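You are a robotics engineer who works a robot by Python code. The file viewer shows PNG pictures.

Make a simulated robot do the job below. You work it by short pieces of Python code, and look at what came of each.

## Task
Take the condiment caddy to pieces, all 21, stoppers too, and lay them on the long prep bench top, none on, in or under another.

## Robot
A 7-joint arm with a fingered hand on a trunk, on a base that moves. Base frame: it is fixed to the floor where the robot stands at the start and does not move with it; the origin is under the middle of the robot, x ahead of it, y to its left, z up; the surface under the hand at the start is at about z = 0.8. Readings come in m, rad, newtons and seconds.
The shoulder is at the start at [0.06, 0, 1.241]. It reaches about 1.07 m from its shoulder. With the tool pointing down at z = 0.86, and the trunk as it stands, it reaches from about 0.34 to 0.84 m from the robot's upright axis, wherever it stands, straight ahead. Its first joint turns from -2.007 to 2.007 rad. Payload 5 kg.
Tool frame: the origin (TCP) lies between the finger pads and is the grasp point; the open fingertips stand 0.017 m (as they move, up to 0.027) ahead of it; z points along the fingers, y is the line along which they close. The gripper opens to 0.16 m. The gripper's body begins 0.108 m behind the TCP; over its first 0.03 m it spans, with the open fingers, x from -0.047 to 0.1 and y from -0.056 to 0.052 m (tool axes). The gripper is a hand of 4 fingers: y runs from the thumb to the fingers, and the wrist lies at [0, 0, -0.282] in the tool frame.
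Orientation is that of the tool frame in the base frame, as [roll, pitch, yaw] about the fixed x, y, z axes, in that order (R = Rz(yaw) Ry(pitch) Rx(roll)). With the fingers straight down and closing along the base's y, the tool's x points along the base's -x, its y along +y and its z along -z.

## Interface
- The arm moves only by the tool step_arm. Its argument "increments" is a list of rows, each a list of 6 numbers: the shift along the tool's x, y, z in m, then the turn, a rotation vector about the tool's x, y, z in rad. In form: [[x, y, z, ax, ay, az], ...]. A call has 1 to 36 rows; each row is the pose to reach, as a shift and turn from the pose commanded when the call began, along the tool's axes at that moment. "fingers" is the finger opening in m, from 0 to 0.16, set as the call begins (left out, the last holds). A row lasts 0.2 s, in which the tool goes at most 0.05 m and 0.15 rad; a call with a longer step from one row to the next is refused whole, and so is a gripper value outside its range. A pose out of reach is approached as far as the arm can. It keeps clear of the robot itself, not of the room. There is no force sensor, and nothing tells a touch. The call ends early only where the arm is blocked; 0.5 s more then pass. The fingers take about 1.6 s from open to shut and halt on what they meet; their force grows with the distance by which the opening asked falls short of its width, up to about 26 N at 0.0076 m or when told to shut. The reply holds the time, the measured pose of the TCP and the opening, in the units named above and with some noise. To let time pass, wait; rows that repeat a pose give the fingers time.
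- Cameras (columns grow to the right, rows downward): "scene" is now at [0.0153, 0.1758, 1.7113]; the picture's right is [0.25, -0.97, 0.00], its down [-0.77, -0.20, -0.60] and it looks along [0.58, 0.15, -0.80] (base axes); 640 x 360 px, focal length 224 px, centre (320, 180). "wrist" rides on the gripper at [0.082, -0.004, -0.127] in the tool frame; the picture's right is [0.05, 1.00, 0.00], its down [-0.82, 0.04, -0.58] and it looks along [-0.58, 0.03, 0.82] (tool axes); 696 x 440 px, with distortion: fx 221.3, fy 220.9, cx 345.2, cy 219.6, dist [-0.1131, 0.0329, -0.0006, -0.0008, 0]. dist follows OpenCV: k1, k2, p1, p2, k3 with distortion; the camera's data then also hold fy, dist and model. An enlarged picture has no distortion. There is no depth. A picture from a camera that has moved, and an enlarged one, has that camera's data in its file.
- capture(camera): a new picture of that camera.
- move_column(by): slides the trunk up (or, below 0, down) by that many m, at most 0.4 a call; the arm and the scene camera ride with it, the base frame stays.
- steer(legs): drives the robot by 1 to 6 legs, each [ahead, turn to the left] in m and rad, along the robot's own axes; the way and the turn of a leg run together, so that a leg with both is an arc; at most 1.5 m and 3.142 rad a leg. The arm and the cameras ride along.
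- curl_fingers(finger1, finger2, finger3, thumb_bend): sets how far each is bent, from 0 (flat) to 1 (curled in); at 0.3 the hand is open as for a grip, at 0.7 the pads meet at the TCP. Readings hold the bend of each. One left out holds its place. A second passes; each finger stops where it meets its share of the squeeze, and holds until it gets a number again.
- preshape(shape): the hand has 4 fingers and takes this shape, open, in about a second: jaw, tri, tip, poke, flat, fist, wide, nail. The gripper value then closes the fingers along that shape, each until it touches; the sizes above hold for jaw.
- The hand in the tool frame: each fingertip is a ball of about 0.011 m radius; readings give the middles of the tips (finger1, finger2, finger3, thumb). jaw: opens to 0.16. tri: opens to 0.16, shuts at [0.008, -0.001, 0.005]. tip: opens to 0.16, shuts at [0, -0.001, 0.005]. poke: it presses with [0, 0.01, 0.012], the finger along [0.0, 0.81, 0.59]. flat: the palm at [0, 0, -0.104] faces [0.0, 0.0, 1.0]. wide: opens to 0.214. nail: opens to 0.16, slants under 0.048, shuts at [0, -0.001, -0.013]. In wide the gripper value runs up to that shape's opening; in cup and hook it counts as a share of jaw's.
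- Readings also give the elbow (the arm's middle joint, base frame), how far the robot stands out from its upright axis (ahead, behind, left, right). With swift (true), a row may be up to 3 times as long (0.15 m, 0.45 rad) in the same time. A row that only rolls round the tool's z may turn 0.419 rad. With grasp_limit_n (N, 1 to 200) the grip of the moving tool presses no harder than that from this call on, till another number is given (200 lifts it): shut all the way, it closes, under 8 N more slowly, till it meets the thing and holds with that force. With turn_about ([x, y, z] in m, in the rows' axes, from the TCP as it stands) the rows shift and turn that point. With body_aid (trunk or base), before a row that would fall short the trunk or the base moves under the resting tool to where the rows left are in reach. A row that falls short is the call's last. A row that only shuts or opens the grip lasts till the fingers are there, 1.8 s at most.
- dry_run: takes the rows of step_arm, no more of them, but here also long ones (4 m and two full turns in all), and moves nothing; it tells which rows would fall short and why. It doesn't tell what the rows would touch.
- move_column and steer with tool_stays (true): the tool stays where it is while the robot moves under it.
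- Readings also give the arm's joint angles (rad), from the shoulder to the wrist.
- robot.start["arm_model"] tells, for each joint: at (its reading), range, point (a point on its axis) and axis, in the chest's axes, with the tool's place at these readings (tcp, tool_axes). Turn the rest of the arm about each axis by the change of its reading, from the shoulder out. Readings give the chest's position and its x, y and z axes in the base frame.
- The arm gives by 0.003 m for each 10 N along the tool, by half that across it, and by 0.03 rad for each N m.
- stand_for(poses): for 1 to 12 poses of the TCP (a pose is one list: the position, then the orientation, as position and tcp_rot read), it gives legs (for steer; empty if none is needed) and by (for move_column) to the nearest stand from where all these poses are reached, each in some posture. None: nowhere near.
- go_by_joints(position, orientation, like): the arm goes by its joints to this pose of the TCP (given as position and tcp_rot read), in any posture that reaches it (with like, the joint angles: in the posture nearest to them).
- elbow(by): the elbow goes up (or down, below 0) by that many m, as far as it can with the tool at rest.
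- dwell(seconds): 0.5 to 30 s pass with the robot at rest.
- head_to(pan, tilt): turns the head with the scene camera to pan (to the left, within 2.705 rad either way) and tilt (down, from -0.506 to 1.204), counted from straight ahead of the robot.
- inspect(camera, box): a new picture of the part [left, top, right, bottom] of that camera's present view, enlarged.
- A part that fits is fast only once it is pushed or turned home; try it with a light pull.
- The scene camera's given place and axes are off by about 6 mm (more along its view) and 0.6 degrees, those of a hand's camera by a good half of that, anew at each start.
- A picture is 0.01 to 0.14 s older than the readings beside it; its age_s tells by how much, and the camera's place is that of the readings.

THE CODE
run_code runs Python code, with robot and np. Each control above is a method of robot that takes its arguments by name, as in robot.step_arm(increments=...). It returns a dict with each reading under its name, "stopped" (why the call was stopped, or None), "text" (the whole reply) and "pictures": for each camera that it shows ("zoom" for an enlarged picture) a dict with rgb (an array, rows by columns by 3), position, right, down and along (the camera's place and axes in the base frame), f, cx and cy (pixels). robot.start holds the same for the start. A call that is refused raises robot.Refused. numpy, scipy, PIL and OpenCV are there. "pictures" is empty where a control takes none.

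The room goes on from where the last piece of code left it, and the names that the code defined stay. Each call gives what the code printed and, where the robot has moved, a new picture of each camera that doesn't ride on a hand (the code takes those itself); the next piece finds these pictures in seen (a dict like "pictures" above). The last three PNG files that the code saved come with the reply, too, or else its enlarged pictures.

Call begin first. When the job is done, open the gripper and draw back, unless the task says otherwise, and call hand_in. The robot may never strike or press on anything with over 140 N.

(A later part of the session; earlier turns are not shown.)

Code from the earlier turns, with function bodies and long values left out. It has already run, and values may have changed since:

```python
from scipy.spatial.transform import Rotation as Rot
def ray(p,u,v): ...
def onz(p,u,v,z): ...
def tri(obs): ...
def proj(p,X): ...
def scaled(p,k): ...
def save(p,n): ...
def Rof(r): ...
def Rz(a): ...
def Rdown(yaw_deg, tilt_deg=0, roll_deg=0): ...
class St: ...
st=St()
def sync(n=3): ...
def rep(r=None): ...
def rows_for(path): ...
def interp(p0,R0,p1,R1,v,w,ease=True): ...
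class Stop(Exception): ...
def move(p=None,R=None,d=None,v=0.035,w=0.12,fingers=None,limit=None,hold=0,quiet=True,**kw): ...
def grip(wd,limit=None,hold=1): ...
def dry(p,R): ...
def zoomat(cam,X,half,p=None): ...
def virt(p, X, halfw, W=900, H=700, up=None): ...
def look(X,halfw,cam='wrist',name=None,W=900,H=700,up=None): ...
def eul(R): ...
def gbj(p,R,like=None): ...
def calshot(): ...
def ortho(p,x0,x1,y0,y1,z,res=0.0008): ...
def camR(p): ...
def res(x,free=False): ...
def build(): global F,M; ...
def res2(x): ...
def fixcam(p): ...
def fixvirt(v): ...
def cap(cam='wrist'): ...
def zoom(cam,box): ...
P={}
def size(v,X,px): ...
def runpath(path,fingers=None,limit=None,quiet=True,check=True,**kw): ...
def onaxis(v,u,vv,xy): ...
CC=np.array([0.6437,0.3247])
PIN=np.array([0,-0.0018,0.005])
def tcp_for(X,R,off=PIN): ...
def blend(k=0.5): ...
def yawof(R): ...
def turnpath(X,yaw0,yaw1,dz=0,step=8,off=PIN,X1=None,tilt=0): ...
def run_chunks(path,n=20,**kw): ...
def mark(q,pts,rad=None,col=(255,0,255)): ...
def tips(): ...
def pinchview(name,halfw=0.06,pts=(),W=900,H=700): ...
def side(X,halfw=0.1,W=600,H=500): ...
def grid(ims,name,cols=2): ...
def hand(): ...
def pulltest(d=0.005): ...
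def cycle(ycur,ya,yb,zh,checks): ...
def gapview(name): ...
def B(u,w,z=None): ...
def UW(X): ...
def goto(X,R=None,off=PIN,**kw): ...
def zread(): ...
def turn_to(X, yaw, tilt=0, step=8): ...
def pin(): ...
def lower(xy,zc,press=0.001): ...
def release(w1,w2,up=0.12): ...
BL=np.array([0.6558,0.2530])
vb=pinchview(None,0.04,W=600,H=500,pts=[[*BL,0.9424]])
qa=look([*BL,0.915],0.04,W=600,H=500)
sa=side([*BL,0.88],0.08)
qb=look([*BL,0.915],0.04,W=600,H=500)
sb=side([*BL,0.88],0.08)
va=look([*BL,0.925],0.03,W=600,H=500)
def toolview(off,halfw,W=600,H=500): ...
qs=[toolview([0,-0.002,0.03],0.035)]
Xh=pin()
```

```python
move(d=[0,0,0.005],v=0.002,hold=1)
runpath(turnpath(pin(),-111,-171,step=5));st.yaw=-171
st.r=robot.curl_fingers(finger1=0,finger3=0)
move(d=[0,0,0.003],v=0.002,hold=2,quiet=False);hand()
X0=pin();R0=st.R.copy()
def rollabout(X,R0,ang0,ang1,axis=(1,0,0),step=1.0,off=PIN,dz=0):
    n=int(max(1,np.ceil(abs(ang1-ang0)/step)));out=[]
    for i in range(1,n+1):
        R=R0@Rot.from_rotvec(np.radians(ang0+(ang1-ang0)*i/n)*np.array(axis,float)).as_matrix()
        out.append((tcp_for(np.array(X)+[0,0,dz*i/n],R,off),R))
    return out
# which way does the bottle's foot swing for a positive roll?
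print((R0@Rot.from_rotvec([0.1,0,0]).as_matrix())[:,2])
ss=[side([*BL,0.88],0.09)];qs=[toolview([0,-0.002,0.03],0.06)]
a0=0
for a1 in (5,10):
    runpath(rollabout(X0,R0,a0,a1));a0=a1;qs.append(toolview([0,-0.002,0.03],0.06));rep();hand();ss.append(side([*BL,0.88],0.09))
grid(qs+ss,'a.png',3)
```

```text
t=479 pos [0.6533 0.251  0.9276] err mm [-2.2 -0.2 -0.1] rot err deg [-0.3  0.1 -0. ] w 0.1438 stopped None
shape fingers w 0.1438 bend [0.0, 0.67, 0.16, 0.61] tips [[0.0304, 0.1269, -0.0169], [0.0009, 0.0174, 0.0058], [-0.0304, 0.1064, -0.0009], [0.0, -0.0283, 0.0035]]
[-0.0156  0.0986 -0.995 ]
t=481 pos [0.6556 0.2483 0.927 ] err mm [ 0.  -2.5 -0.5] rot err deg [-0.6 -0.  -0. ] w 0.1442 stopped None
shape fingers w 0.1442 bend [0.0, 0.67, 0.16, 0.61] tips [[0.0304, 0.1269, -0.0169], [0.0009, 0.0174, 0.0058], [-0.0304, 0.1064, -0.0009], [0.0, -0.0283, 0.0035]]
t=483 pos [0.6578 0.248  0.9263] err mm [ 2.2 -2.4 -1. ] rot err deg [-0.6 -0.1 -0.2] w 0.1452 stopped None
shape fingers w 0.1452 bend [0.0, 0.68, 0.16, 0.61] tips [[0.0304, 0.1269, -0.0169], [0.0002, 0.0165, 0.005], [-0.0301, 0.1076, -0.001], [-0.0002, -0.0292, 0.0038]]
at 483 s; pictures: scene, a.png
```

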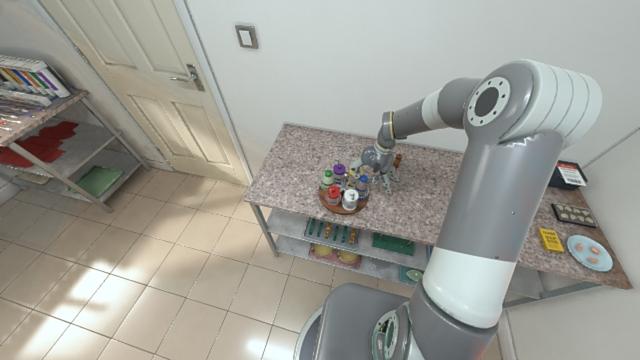

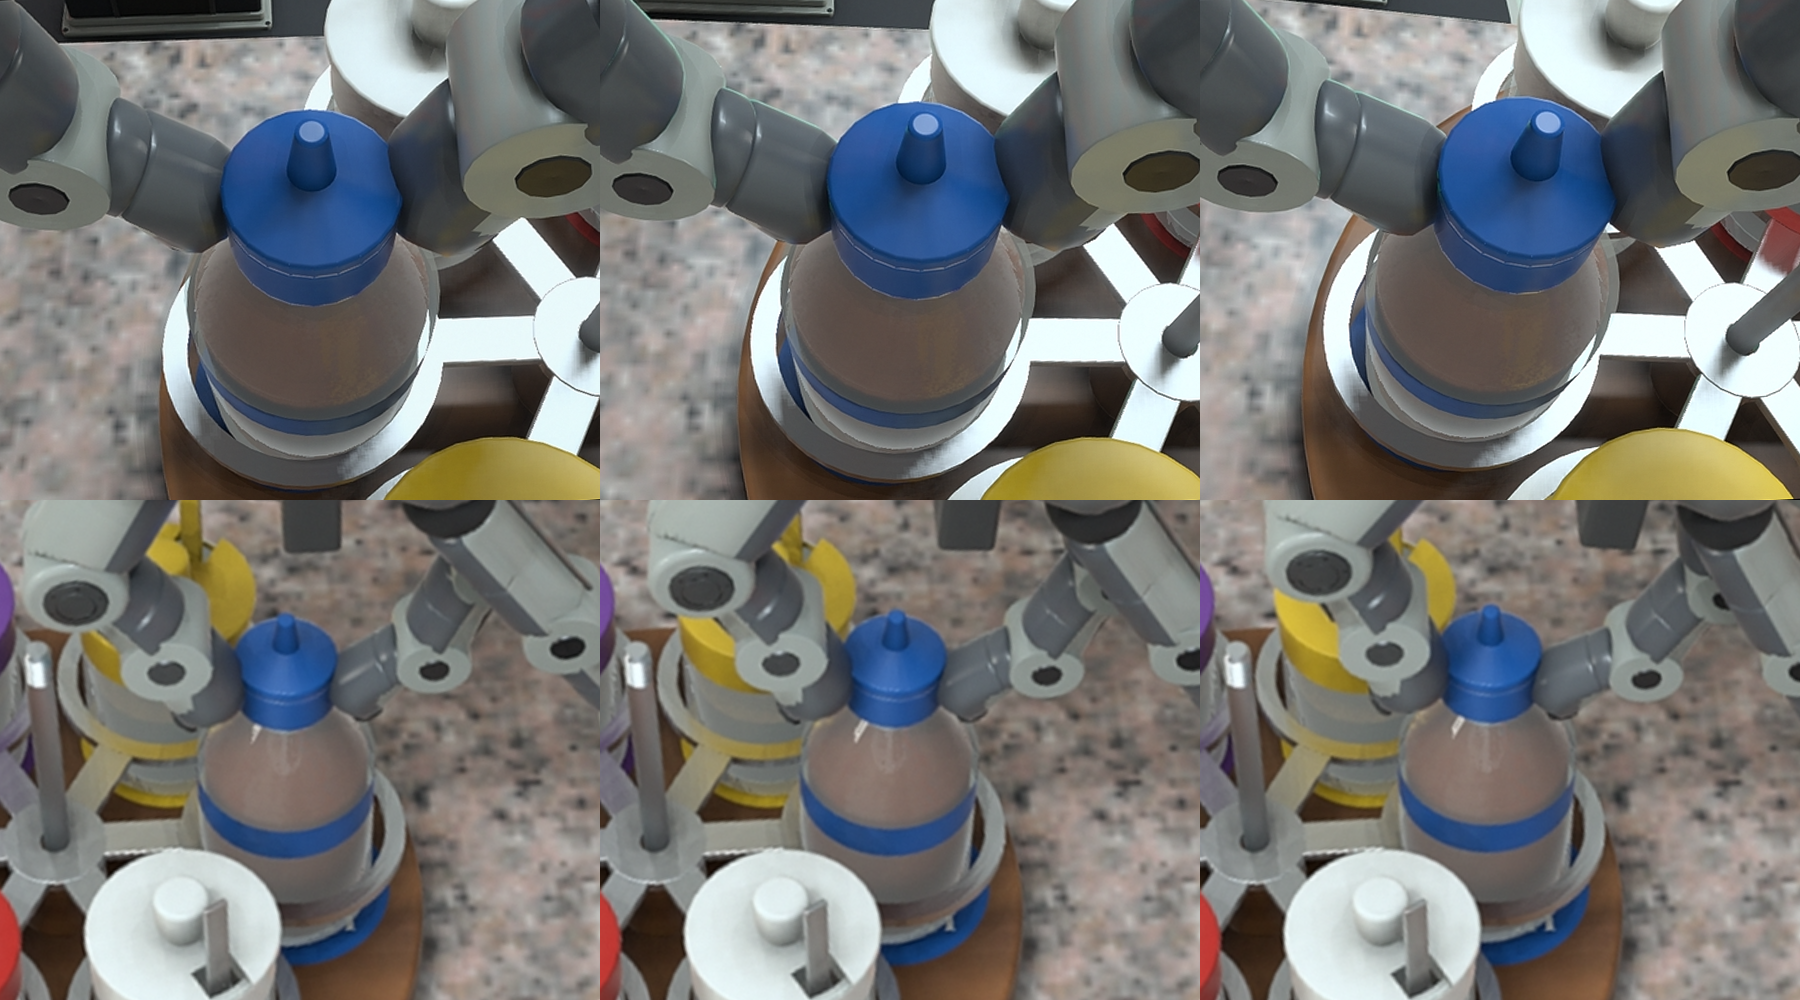

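```python
runpath(rollabout(X0,R0,10,4));
move(d=[0.0005,-0.003,-0.002],v=0.002,hold=1)
grip(0.034,limit=200,hold=3);grip(0.048,hold=2)
move(d=[0,0,0.02],v=0.01);
goto([*BL,0.99],Rdown(-171),v=0.02);blend(0.6)
va=look([*BL,0.925],0.05,W=600,H=500)
# white lid: tangential pinch
WH=P['white knob'][:2]+[-0.0007,0];
def ang(xy): d=np.array(xy[:2])-CC;return np.degrees(np.arctan2(d[1],d[0]))
print({k:round(ang(P[k]),1) for k in P})
turn_to([*CC+[-0.02,-0.01],1.02],10);blend(0.5)
V11=look([*CC,0.89],0.13)
save(mark(V11,[P[k] for k in P if 'lid' not in k and 'cap' not in k]),'b.png')
save(mark(va,[[*BL,0.9424],[*BL,0.927]]),'a.png')
```

```text
{'green tip': np.float64(98.7), 'blue tip': np.float64(-80.1), 'purple knob': np.float64(39.8), 'yellow knob': np.float64(-20.4), 'red knob': np.float64(157.9), 'white knob': np.float64(-140.1), 'purple spoon': np.float64(39.6), 'yellow spoon': np.float64(-20.0), 'red spoon': np.float64(158.8), 'white spoon': np.float64(-140.3), 'purple lid': np.float64(39.6), 'yellow lid': np.float64(-20.4), 'red lid': np.float64(158.1), 'white lid': np.float64(-140.0), 'green cap': np.float64(98.6), 'blue cap': np.float64(-80.0)}
at 497 s; pictures: scene, b.png, a.png
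```

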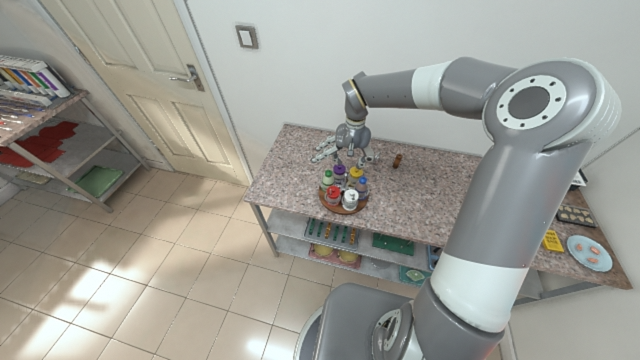

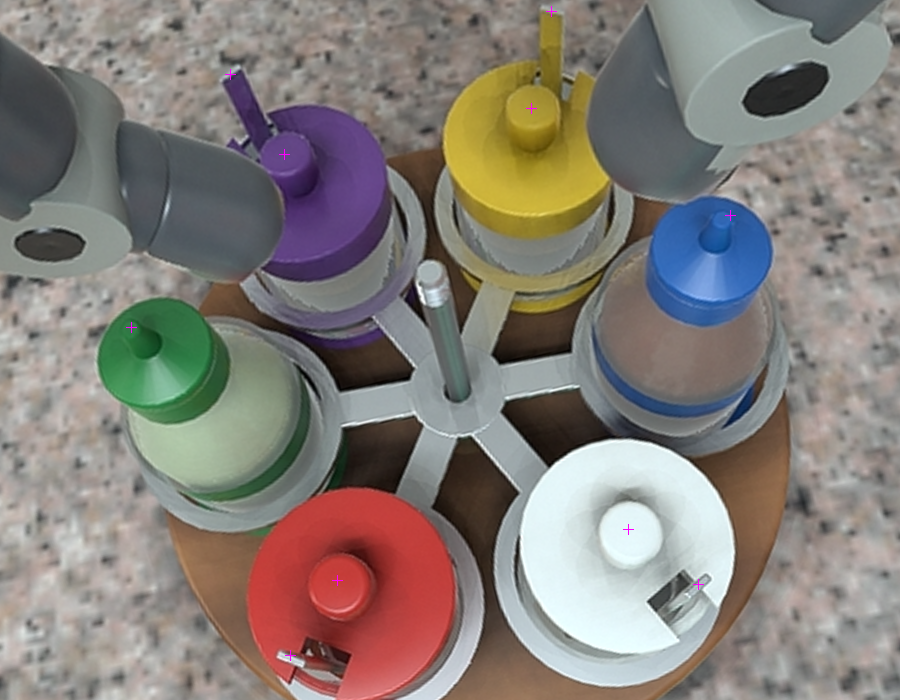

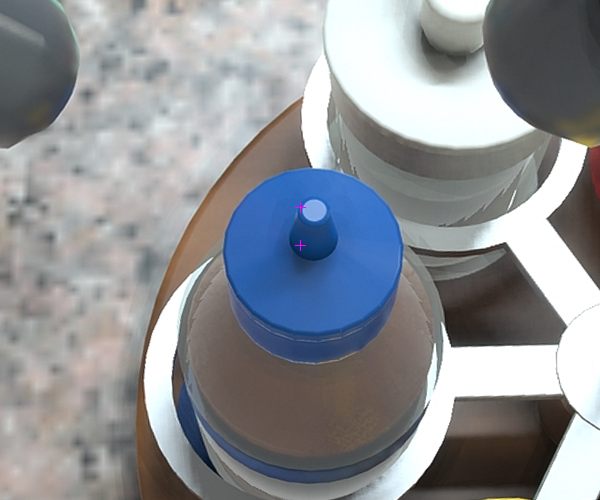

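```python
def measure(X,z,halfw=0.04,name=None):
    v=look([X[0],X[1],z],halfw,W=600,H=500);return v
def lid_approach(xy,yaw):
    turn_to([*xy,1.0],yaw);grip(0.034)
    goto([*xy,0.95],v=0.02);blend(0.6)
    va=mark(look([*xy,0.90],0.04,W=600,H=500),[[*xy,0.907]],0.0078)
    return va
WH=np.array([0.5877,0.2787])
va=lid_approach(WH,-170)
goto([*WH,0.9045],v=0.01);blend(0.3);rep()
qb=pinchview(None,0.06,W=600,H=500)
grid([va,qb,side([*WH,0.89],0.08)],'a.png',3)
```

```text
t=508 pos [0.5879 0.2766 0.9097] err mm [-0.1 -0.2  0.1] rot err deg [-0.1  0.   0.1] w 0.0344 stopped None
at 508 s; pictures: scene, a.png
```

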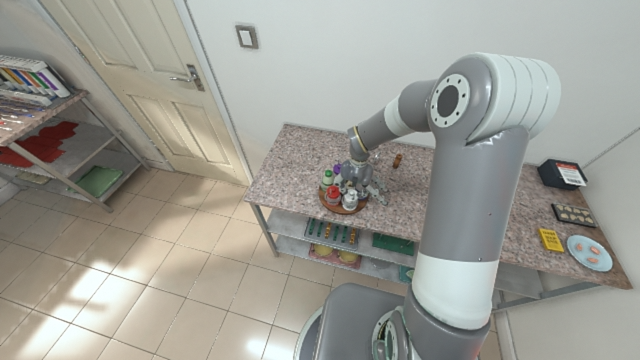

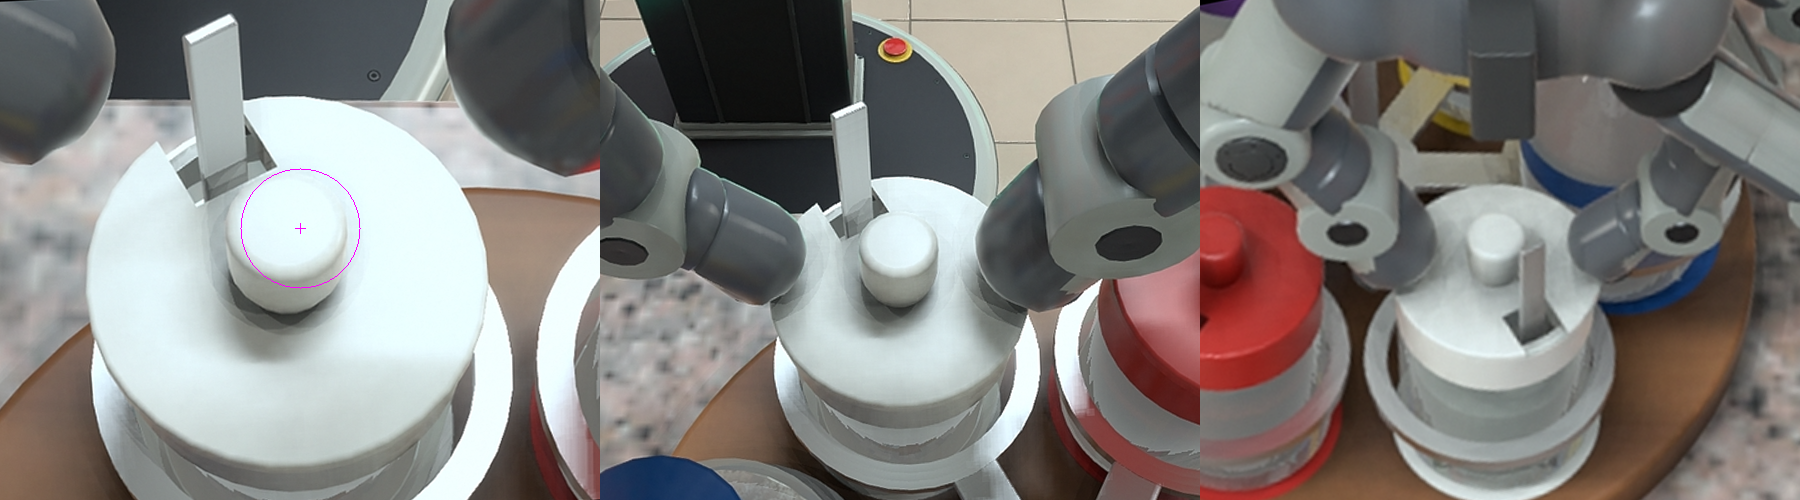

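```python
move(d=[0,0,-0.0005])
grip(0.0,limit=8,hold=4);hand();rep()
qa=pinchview(None,0.06,W=600,H=500)
move(d=[0,0,0.010],v=0.002,hold=2,quiet=False);hand()
qb=pinchview(None,0.06,W=600,H=500)
grid([qa,qb,side([*WH,0.89],0.08)],'a.png',3)
```

```text
shape tip w 0.0189 bend [0.02, 0.68, 0.01, 0.63] tips [[0.0299, 0.1232, -0.0127], [0.0003, 0.0154, 0.0064], [-0.0303, 0.125, -0.0156], [-0.0002, -0.0287, 0.0041]]
t=510 pos [0.5866 0.2743 0.9088] err mm [-1.4 -2.5 -0.3] rot err deg [-0.1 -0.1  0.1] w 0.0189 stopped None
t=512 pos [0.5877 0.2768 0.9181] err mm [-0.3 -0.  -1. ] rot err deg [0.  0.  0.1] w 0.0177 stopped None
shape tip w 0.0177 bend [0.27, 0.7, 0.26, 0.63] tips [[0.0302, 0.0942, 0.0045], [0.0005, 0.0113, 0.0047], [-0.0297, 0.0956, 0.0044], [-0.0002, -0.0287, 0.0041]]
at 512 s; pictures: scene, a.png
```

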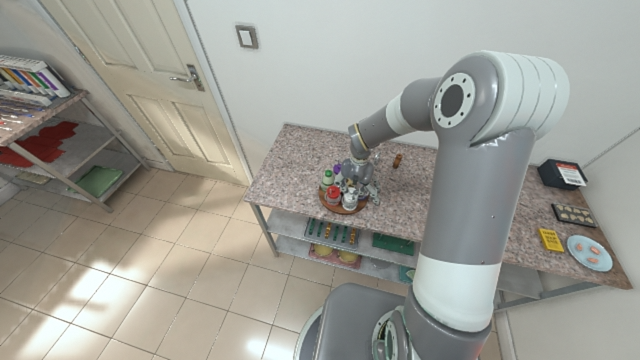

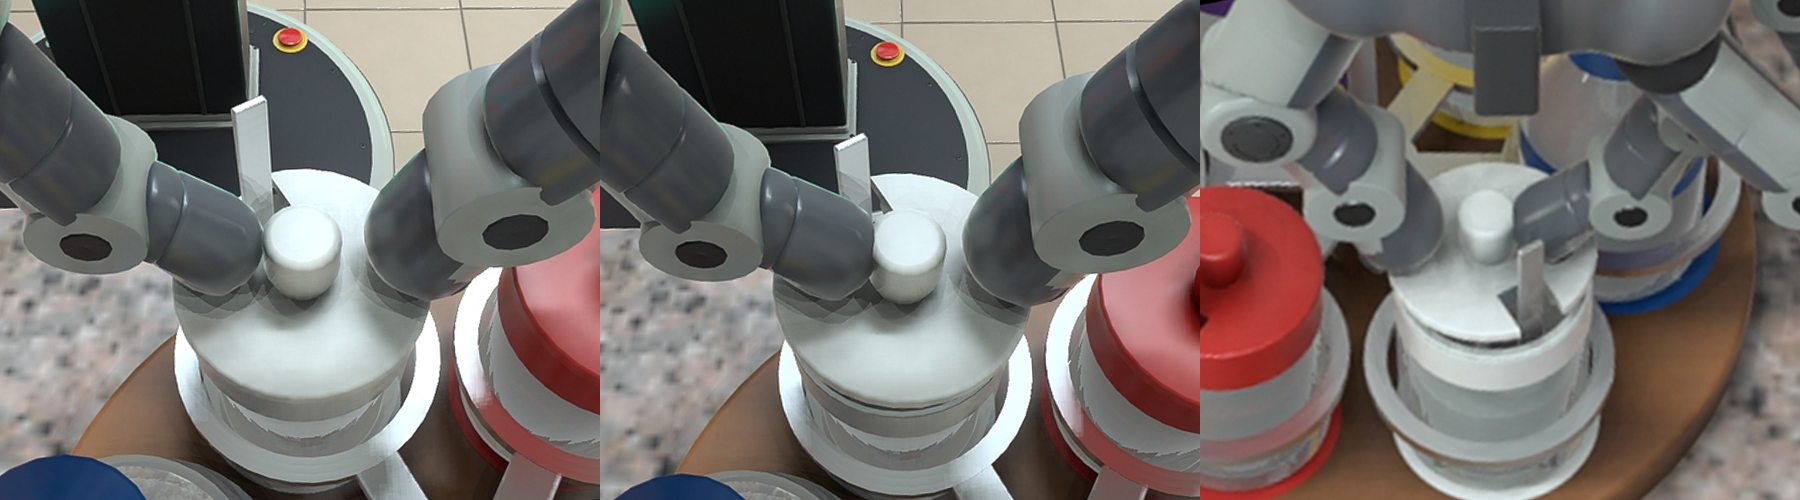

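```python
move(d=[0,0,-0.009],v=0.002,hold=1)
grip(0.028,limit=200,hold=3)
goto([*WH,0.9062],v=0.002);st.r=robot.dwell(seconds=0.5);rep()
qa=pinchview(None,0.06,W=600,H=500)
grip(0.0,limit=8,hold=4);hand();rep()
qb=pinchview(None,0.06,W=600,H=500)
grid([qa,qb,side([*WH,0.89],0.08)],'a.png',3)
```

```text
t=516 pos [0.5886 0.2763 0.9119] err mm [ 0.6 -0.6  0.7] rot err deg [0.  0.  0.1] w 0.0281 stopped None
shape tip w 0.0106 bend [0.15, 0.68, 0.14, 0.67] tips [[0.0294, 0.1094, -0.003], [-0.0003, 0.0148, 0.0059], [-0.0298, 0.1072, -0.0019], [0.0003, -0.0187, 0.0039]]
t=518 pos [0.5886 0.2766 0.9118] err mm [ 0.6 -0.3  0.6] rot err deg [0.  0.  0.1] w 0.0106 stopped None
at 518 s; pictures: scene, a.png
```

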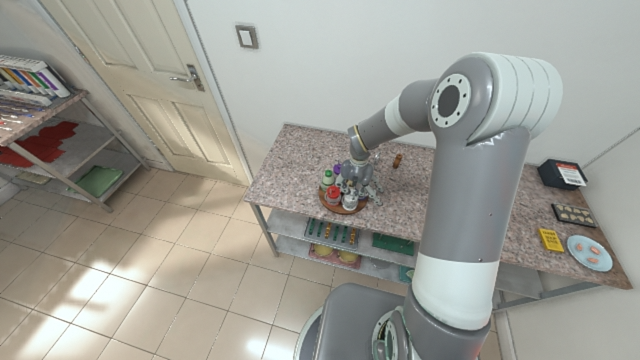

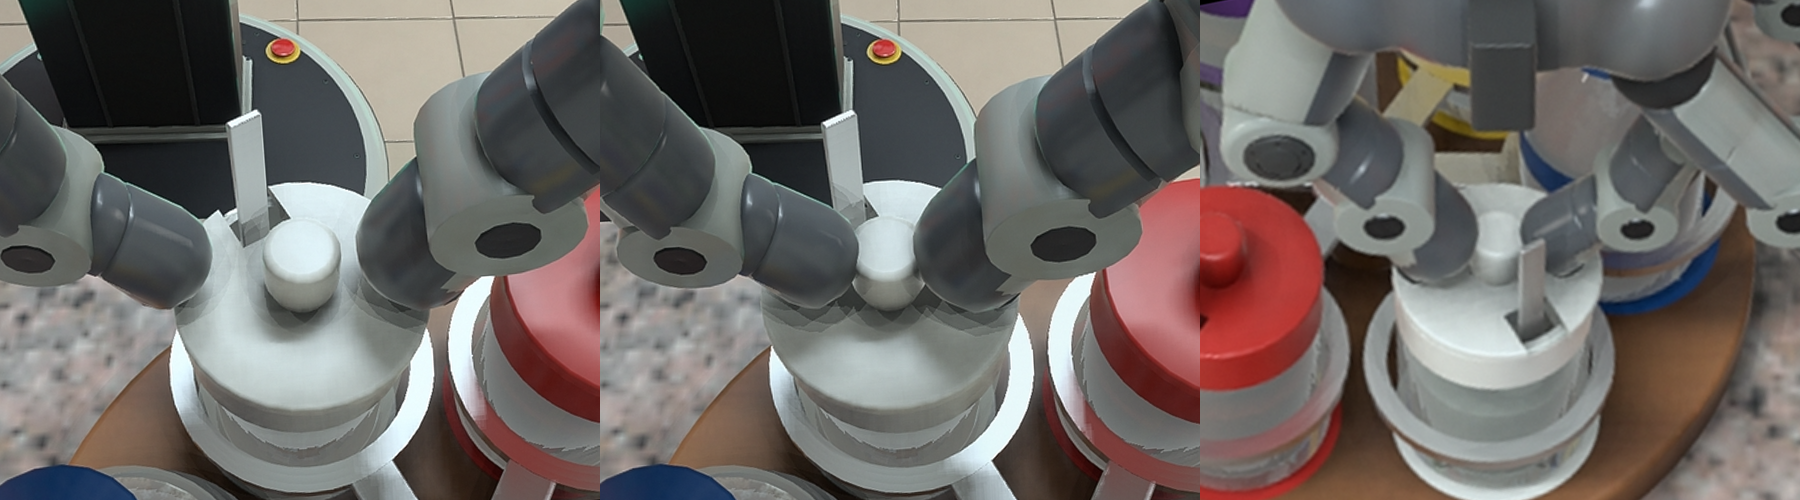

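```python
move(d=[0,0,0.012],v=0.002,hold=1);hand()
qa=pinchview(None,0.06,W=600,H=500);sa=side([*WH,0.90],0.08)
if st.r['gripper_width']>0.008:
    move(d=[0,0,0.045],v=0.005,hold=1);hand()
qb=pinchview(None,0.06,W=600,H=500)
grid([qa,qb,sa,side([*WH,0.92],0.08)],'a.png')
```

```text
shape tip w 0.0106 bend [0.23, 0.68, 0.18, 0.67] tips [[0.0309, 0.1003, 0.0029], [-0.0003, 0.0148, 0.0059], [-0.0305, 0.1023, 0.0025], [0.0003, -0.0187, 0.0039]]
shape tip w 0.0106 bend [0.23, 0.68, 0.18, 0.67] tips [[0.0309, 0.1003, 0.0029], [-0.0003, 0.0148, 0.0059], [-0.0305, 0.1023, 0.0025], [0.0003, -0.0187, 0.0039]]
at 523 s; pictures: scene, a.png
```

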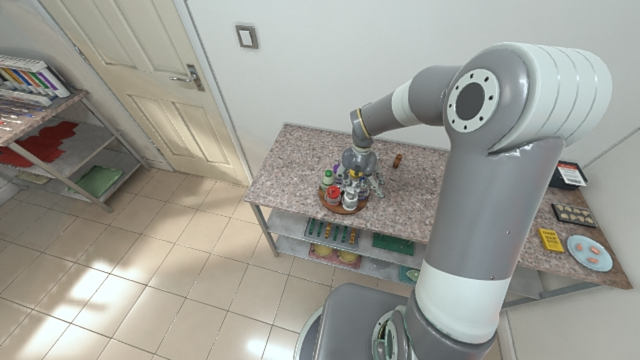

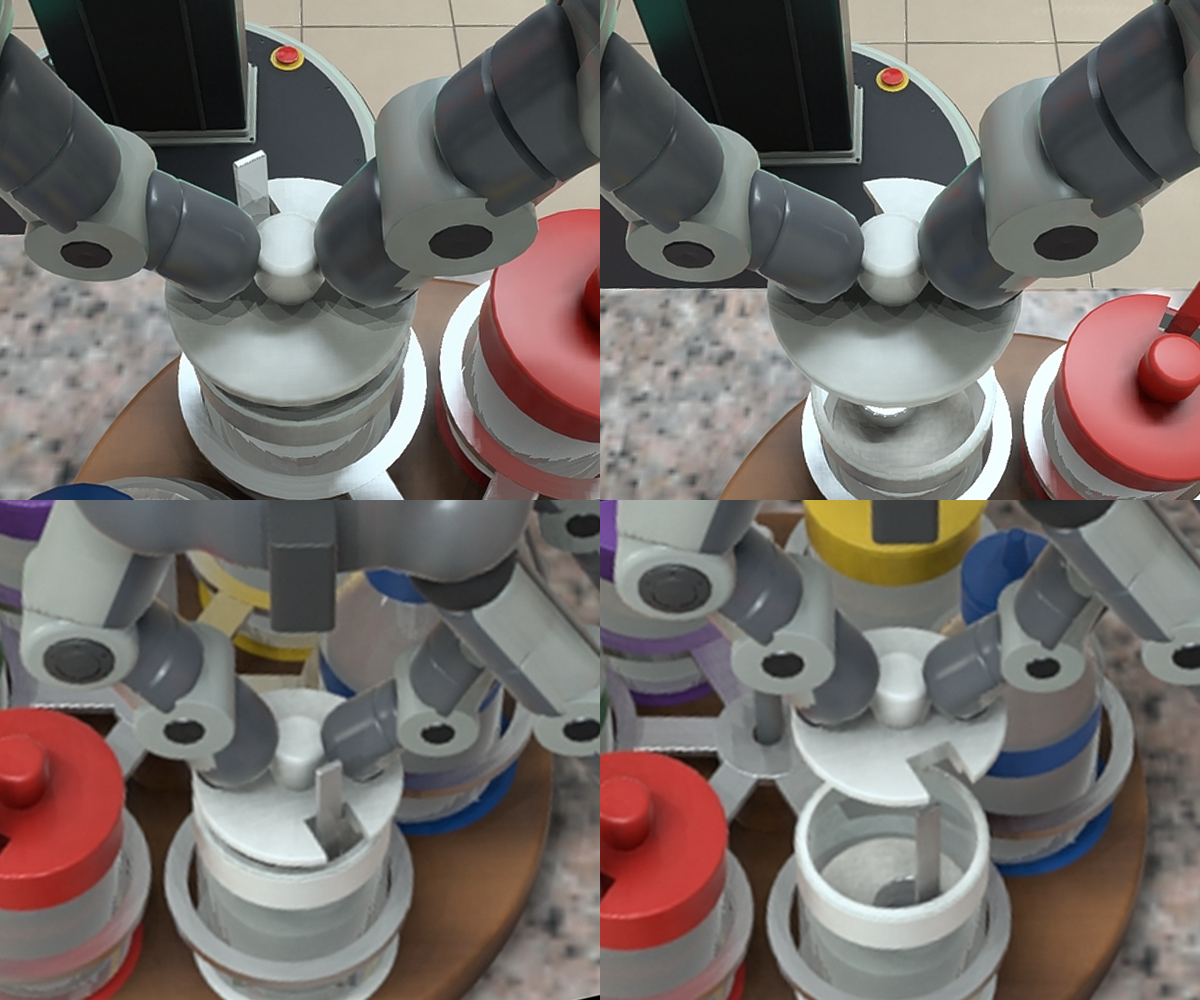

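```python
move(d=[0,0,0.03],v=0.015)
xy=B(0.64,0.17)
turn_to([*xy,0.99],-170)
goto([*xy,0.85],v=0.02);blend(0.5);goto([*xy,0.832],v=0.007);blend(0.3)
for i in range(7):
    move(d=[0,0,-0.002]);a,b=zread();print(round(pin()[2],4),'diff',round(a-st.p[2],4),round(b-st.p[2]-0.1255,4),st.r['gripper_width'])
    if (a-st.p[2]+b-st.p[2]-0.1255)/2>0.0022:break
qb=pinchview(None,0.06,W=600,H=500)
grid([qb,side([*xy,0.82],0.08)],'a.png')
```

```text
0.8303 diff -0.0004 -0.0015 0.0106
0.8283 diff 0.0002 0.0003 0.0106
0.8263 diff 0.0008 -0.0 0.0106
0.8243 diff 0.0001 -0.0004 0.0106
0.8223 diff -0.0004 0.0005 0.0107
0.8203 diff -0.0001 0.0023 0.0107
0.8183 diff 0.0016 0.0041 0.0113
at 537 s; pictures: scene, a.png
```

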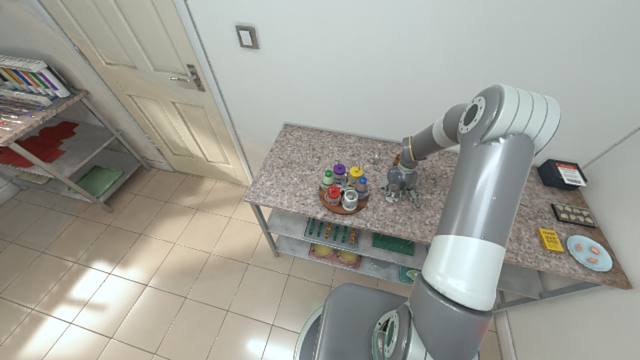

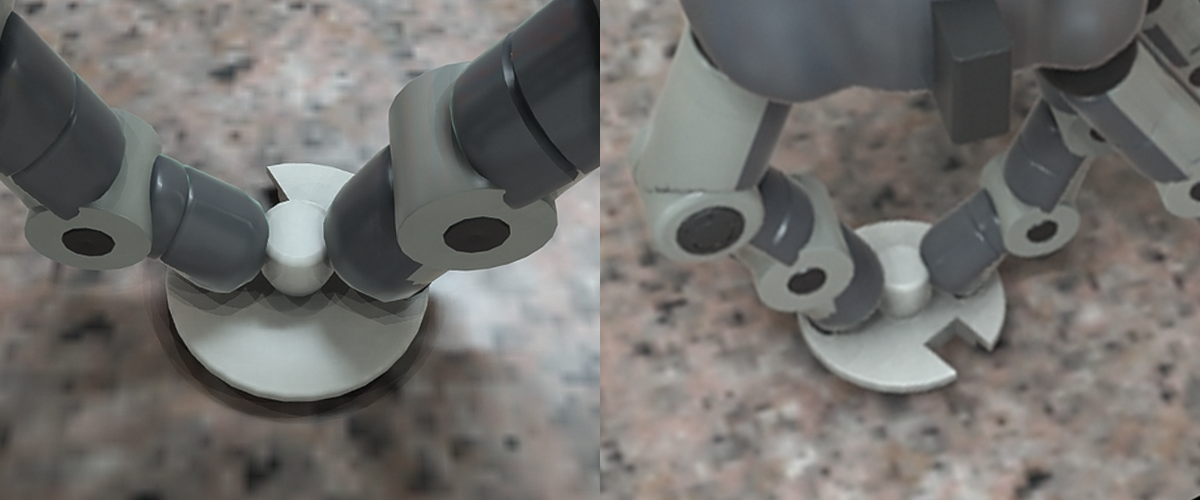

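```python
goto([*xy,0.8225],v=0.002);release(0.02,0.03,up=0.17)
sa=side([*xy,0.82],0.08)
def lid_grip(xy,yaw):
    va=lid_approach(xy,yaw);grip(0.028)
    z=0.906
    goto([*xy,0.915],v=0.01);blend(0.3);goto([*xy,z],v=0.004)
    for k in range(3):
        st.r=robot.dwell(seconds=0.5);rep()
        w=grip(0.0,limit=8,hold=5);hand()
        if w<0.0145:break
        grip(0.028,limit=200,hold=3);z+=0.0012;goto([*xy,z])
    qb=pinchview(None,0.06,W=600,H=500)
    if not 0.008<w<0.0145: grid([va,qb],'a.png');raise Stop('bad grip')
    move(d=[0,0,0.012],v=0.002,hold=1)
    if st.r['gripper_width']<0.008: raise Stop('lost')
    move(d=[0,0,0.045],v=0.005,hold=1);hand()
    return [va,qb,pinchview(None,0.06,W=600,H=500),side([*xy,0.92],0.08)]
YE=np.array([0.7118,0.2987]);RD=np.array([0.5762,0.3514]);PU=np.array([0.7005,0.3720])
qs=lid_grip(YE,-170)
grid([sa]+qs,'a.png',3)
```

```text
t=553 pos [0.7129 0.298  0.9107] err mm [ 0.8  1.1 -0.3] rot err deg [-0.1  0.1 -0.1] w 0.0278 stopped None
shape tip w 0.0122 bend [0.24, 0.68, 0.18, 0.67] tips [[0.0305, 0.0974, 0.0043], [0.0, 0.0147, 0.0061], [-0.0305, 0.1055, 0.0001], [0.0005, -0.0179, 0.0049]]
shape tip w 0.0122 bend [0.27, 0.68, 0.26, 0.67] tips [[0.0295, 0.0949, 0.0049], [0.0, 0.0147, 0.0061], [-0.0291, 0.0963, 0.0041], [0.0005, -0.0179, 0.0049]]
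at 560 s; pictures: scene, a.png
```

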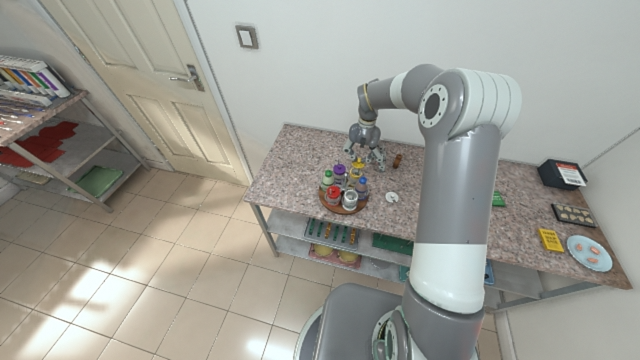

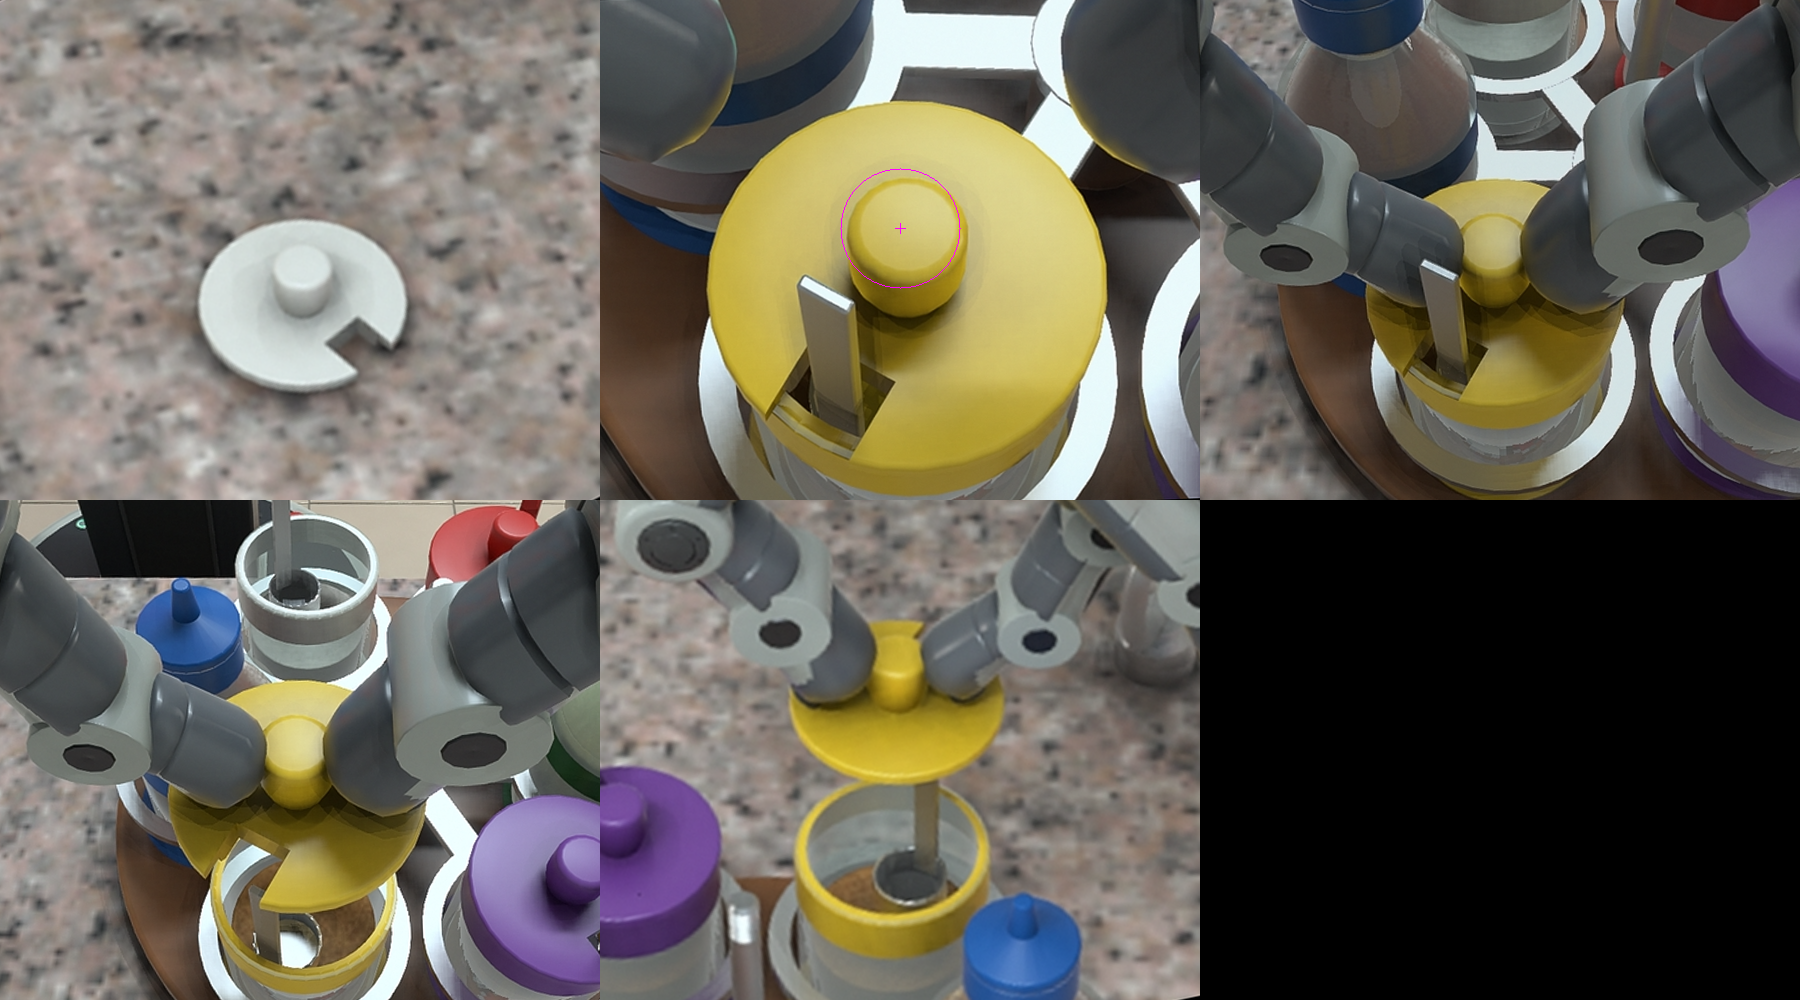

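```python
def lid_place(xy,yaw=-170):
    goto([*pin()[:2],1.0],v=0.015)
    turn_to([*xy,1.0],yaw)
    lower(xy,0.8225,press=0.0005)
    release(0.02,0.03,up=0.17)
    return look([*xy,0.81],0.06,W=600,H=500)
a=lid_place(B(0.73,0.17))
qs=lid_grip(RD,8)
grid([a]+qs,'a.png',3)
```

```text
t=570 pos [0.7238 0.031  0.8262] err mm [ 1.   0.3 -0.8] rot err deg [ 0.1 -0.   0.1] w 0.0122 stopped None
t=589 pos [0.5754 0.3529 0.9107] err mm [-0.6 -0.3 -0.3] rot err deg [0. 0. 0.] w 0.0277 stopped None
shape tip w 0.0123 bend [0.17, 0.68, 0.17, 0.66] tips [[0.0302, 0.1046, 0.0005], [-0.0003, 0.0148, 0.0062], [-0.03, 0.1041, 0.0003], [0.0003, -0.0198, 0.0043]]
shape tip w 0.0123 bend [0.18, 0.68, 0.18, 0.66] tips [[0.0301, 0.1021, 0.0023], [-0.0003, 0.0148, 0.0062], [-0.0303, 0.1028, 0.002], [0.0003, -0.0198, 0.0043]]
at 595 s; pictures: scene, a.png
```

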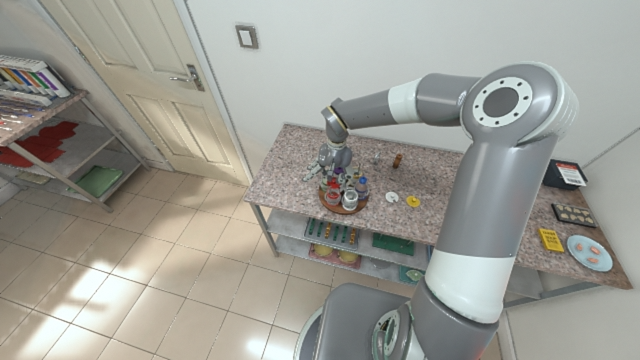

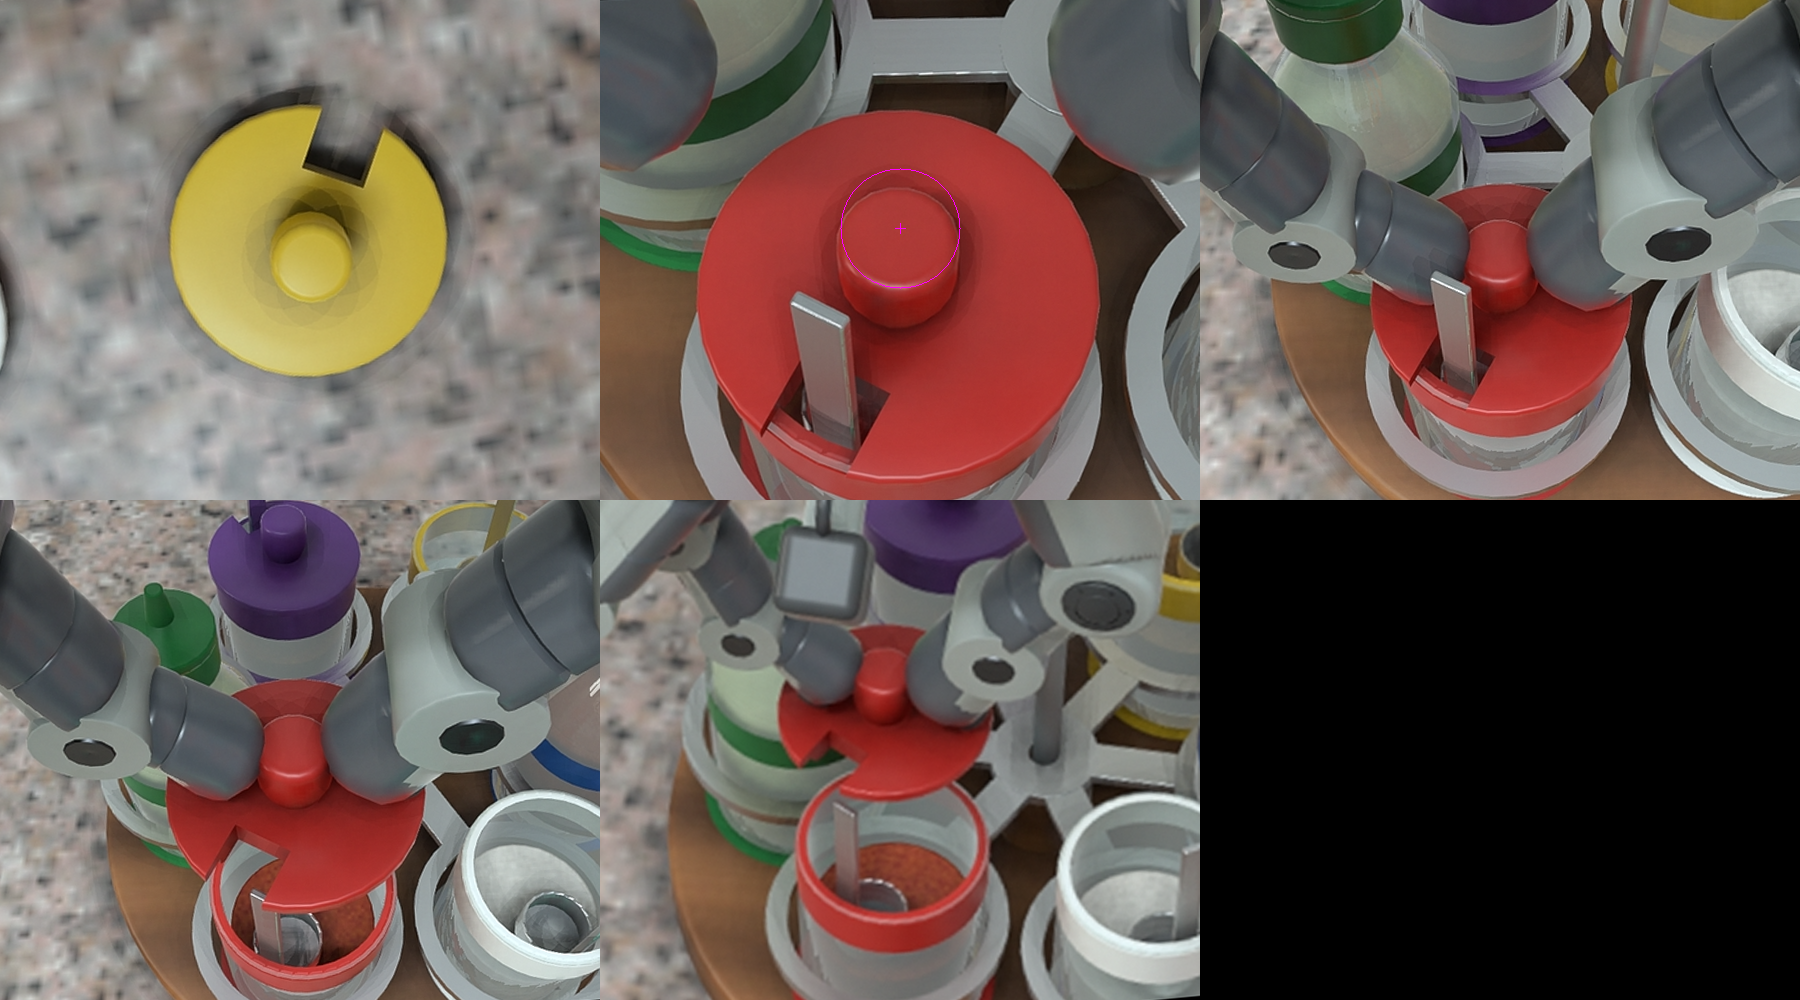

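```python
a=lid_place(B(0.82,0.17))
qs=lid_grip(PU,10)
grid([a]+qs,'a.png',3)
```

```text
t=609 pos [ 0.7387 -0.057   0.8263] err mm [ 0.3  0.9 -0.7] rot err deg [-0.1 -0.1  0.1] w 0.012 stopped None
t=628 pos [0.7013 0.3734 0.9108] err mm [ 1.1 -0.4 -0.2] rot err deg [ 0.   0.  -0.1] w 0.0277 stopped None
shape tip w 0.0152 bend [0.22, 0.7, 0.27, 0.65] tips [[0.0304, 0.1005, 0.0028], [-0.0005, 0.0115, 0.0052], [-0.03, 0.0945, 0.0037], [-0.0001, -0.022, 0.0033]]
t=634 pos [0.702  0.3755 0.912 ] err mm [ 1.8  1.7 -0.2] rot err deg [ 0.   0.  -0.1] w 0.0265 stopped None
shape tip w 0.011 bend [0.24, 0.68, 0.23, 0.67] tips [[0.0311, 0.0981, 0.003], [-0.0002, 0.0162, 0.006], [-0.0292, 0.0992, 0.0037], [-0.0004, -0.0173, 0.0043]]
shape tip w 0.011 bend [0.26, 0.68, 0.26, 0.67] tips [[0.03, 0.0948, 0.0045], [-0.0002, 0.0162, 0.006], [-0.0305, 0.0952, 0.005], [-0.0004, -0.0173, 0.0043]]
at 641 s; pictures: scene, a.png
```

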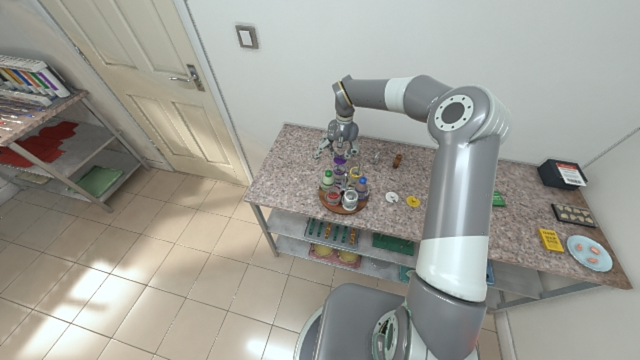

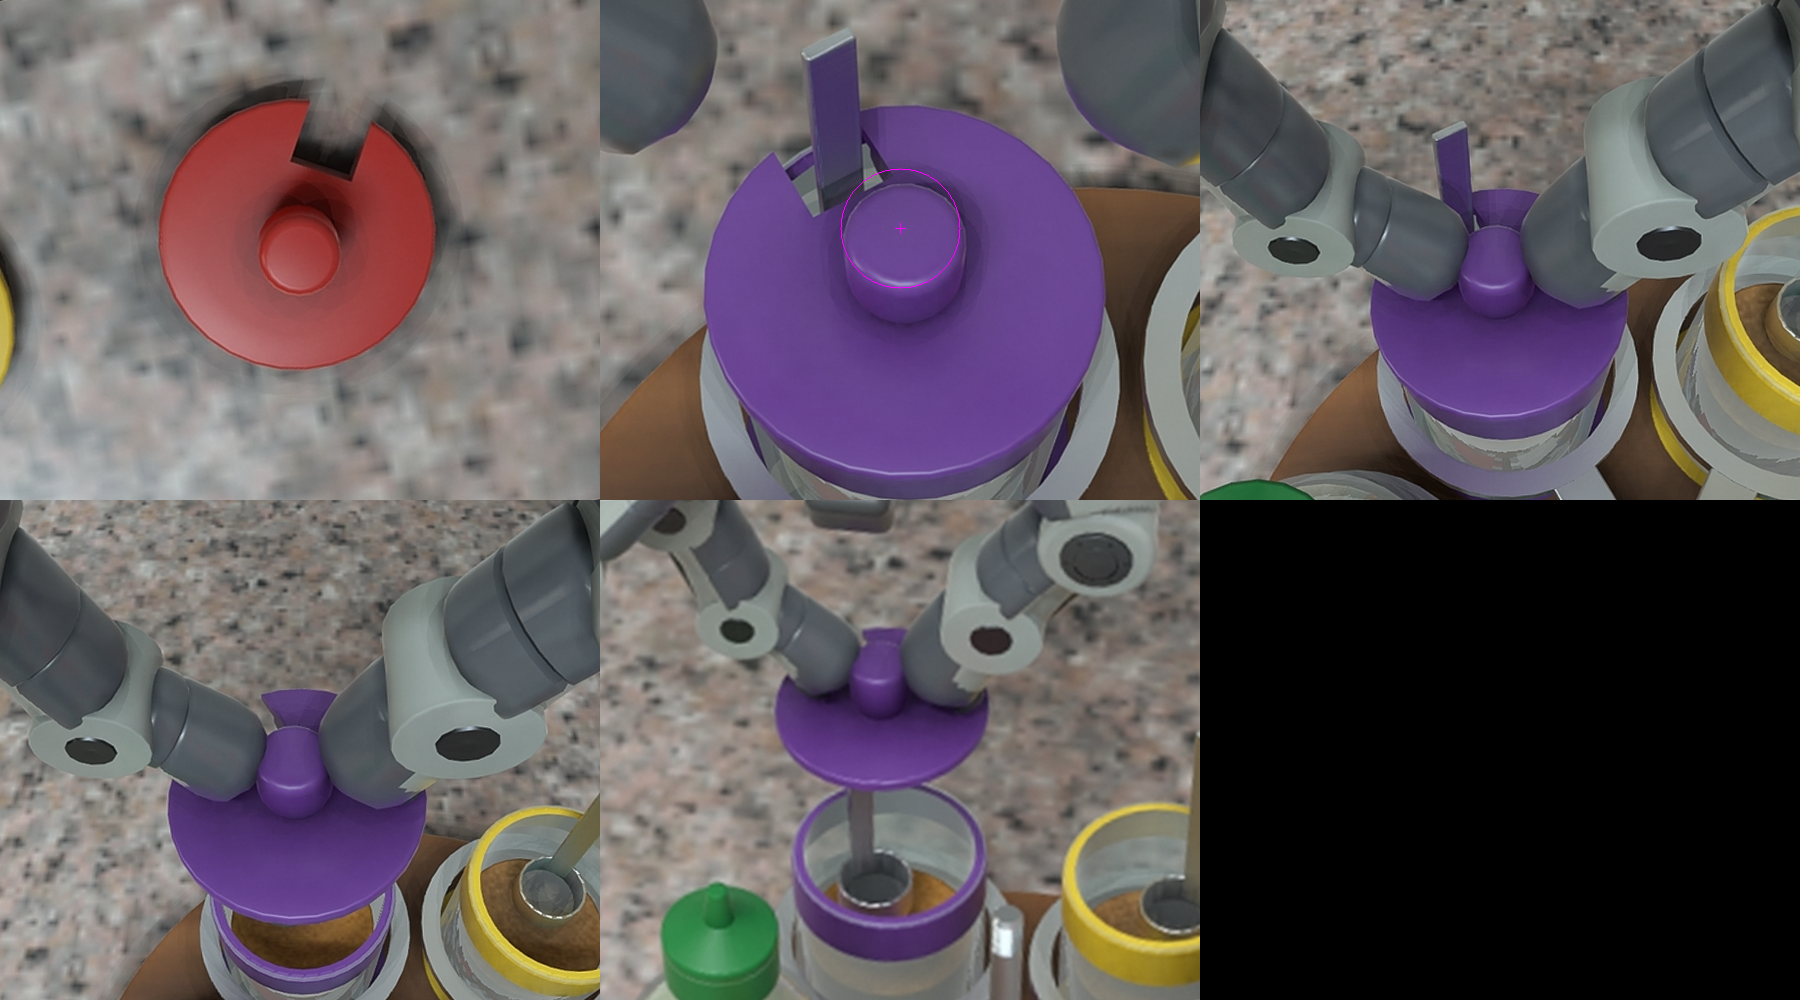

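```python
a=lid_place(B(0.91,0.17))
grip(0.14)
turn_to([*CC+[-0.01,0],1.03],10);blend(0.5)
V12=look([*CC,0.88],0.13,name='b.png')
turn_to([*CC+[-0.10,-0.02],1.0],10);blend(0.5)
V13=look([*CC,0.88],0.13,name='c.png')
save(a,'a.png')
```

```text
t=654 pos [ 0.7549 -0.1448  0.8273] err mm [0.8 1.7 0.3] rot err deg [-0.1 -0.   0. ] w 0.0106 stopped None
at 670 s; pictures: scene, b.png, c.png, a.png
```

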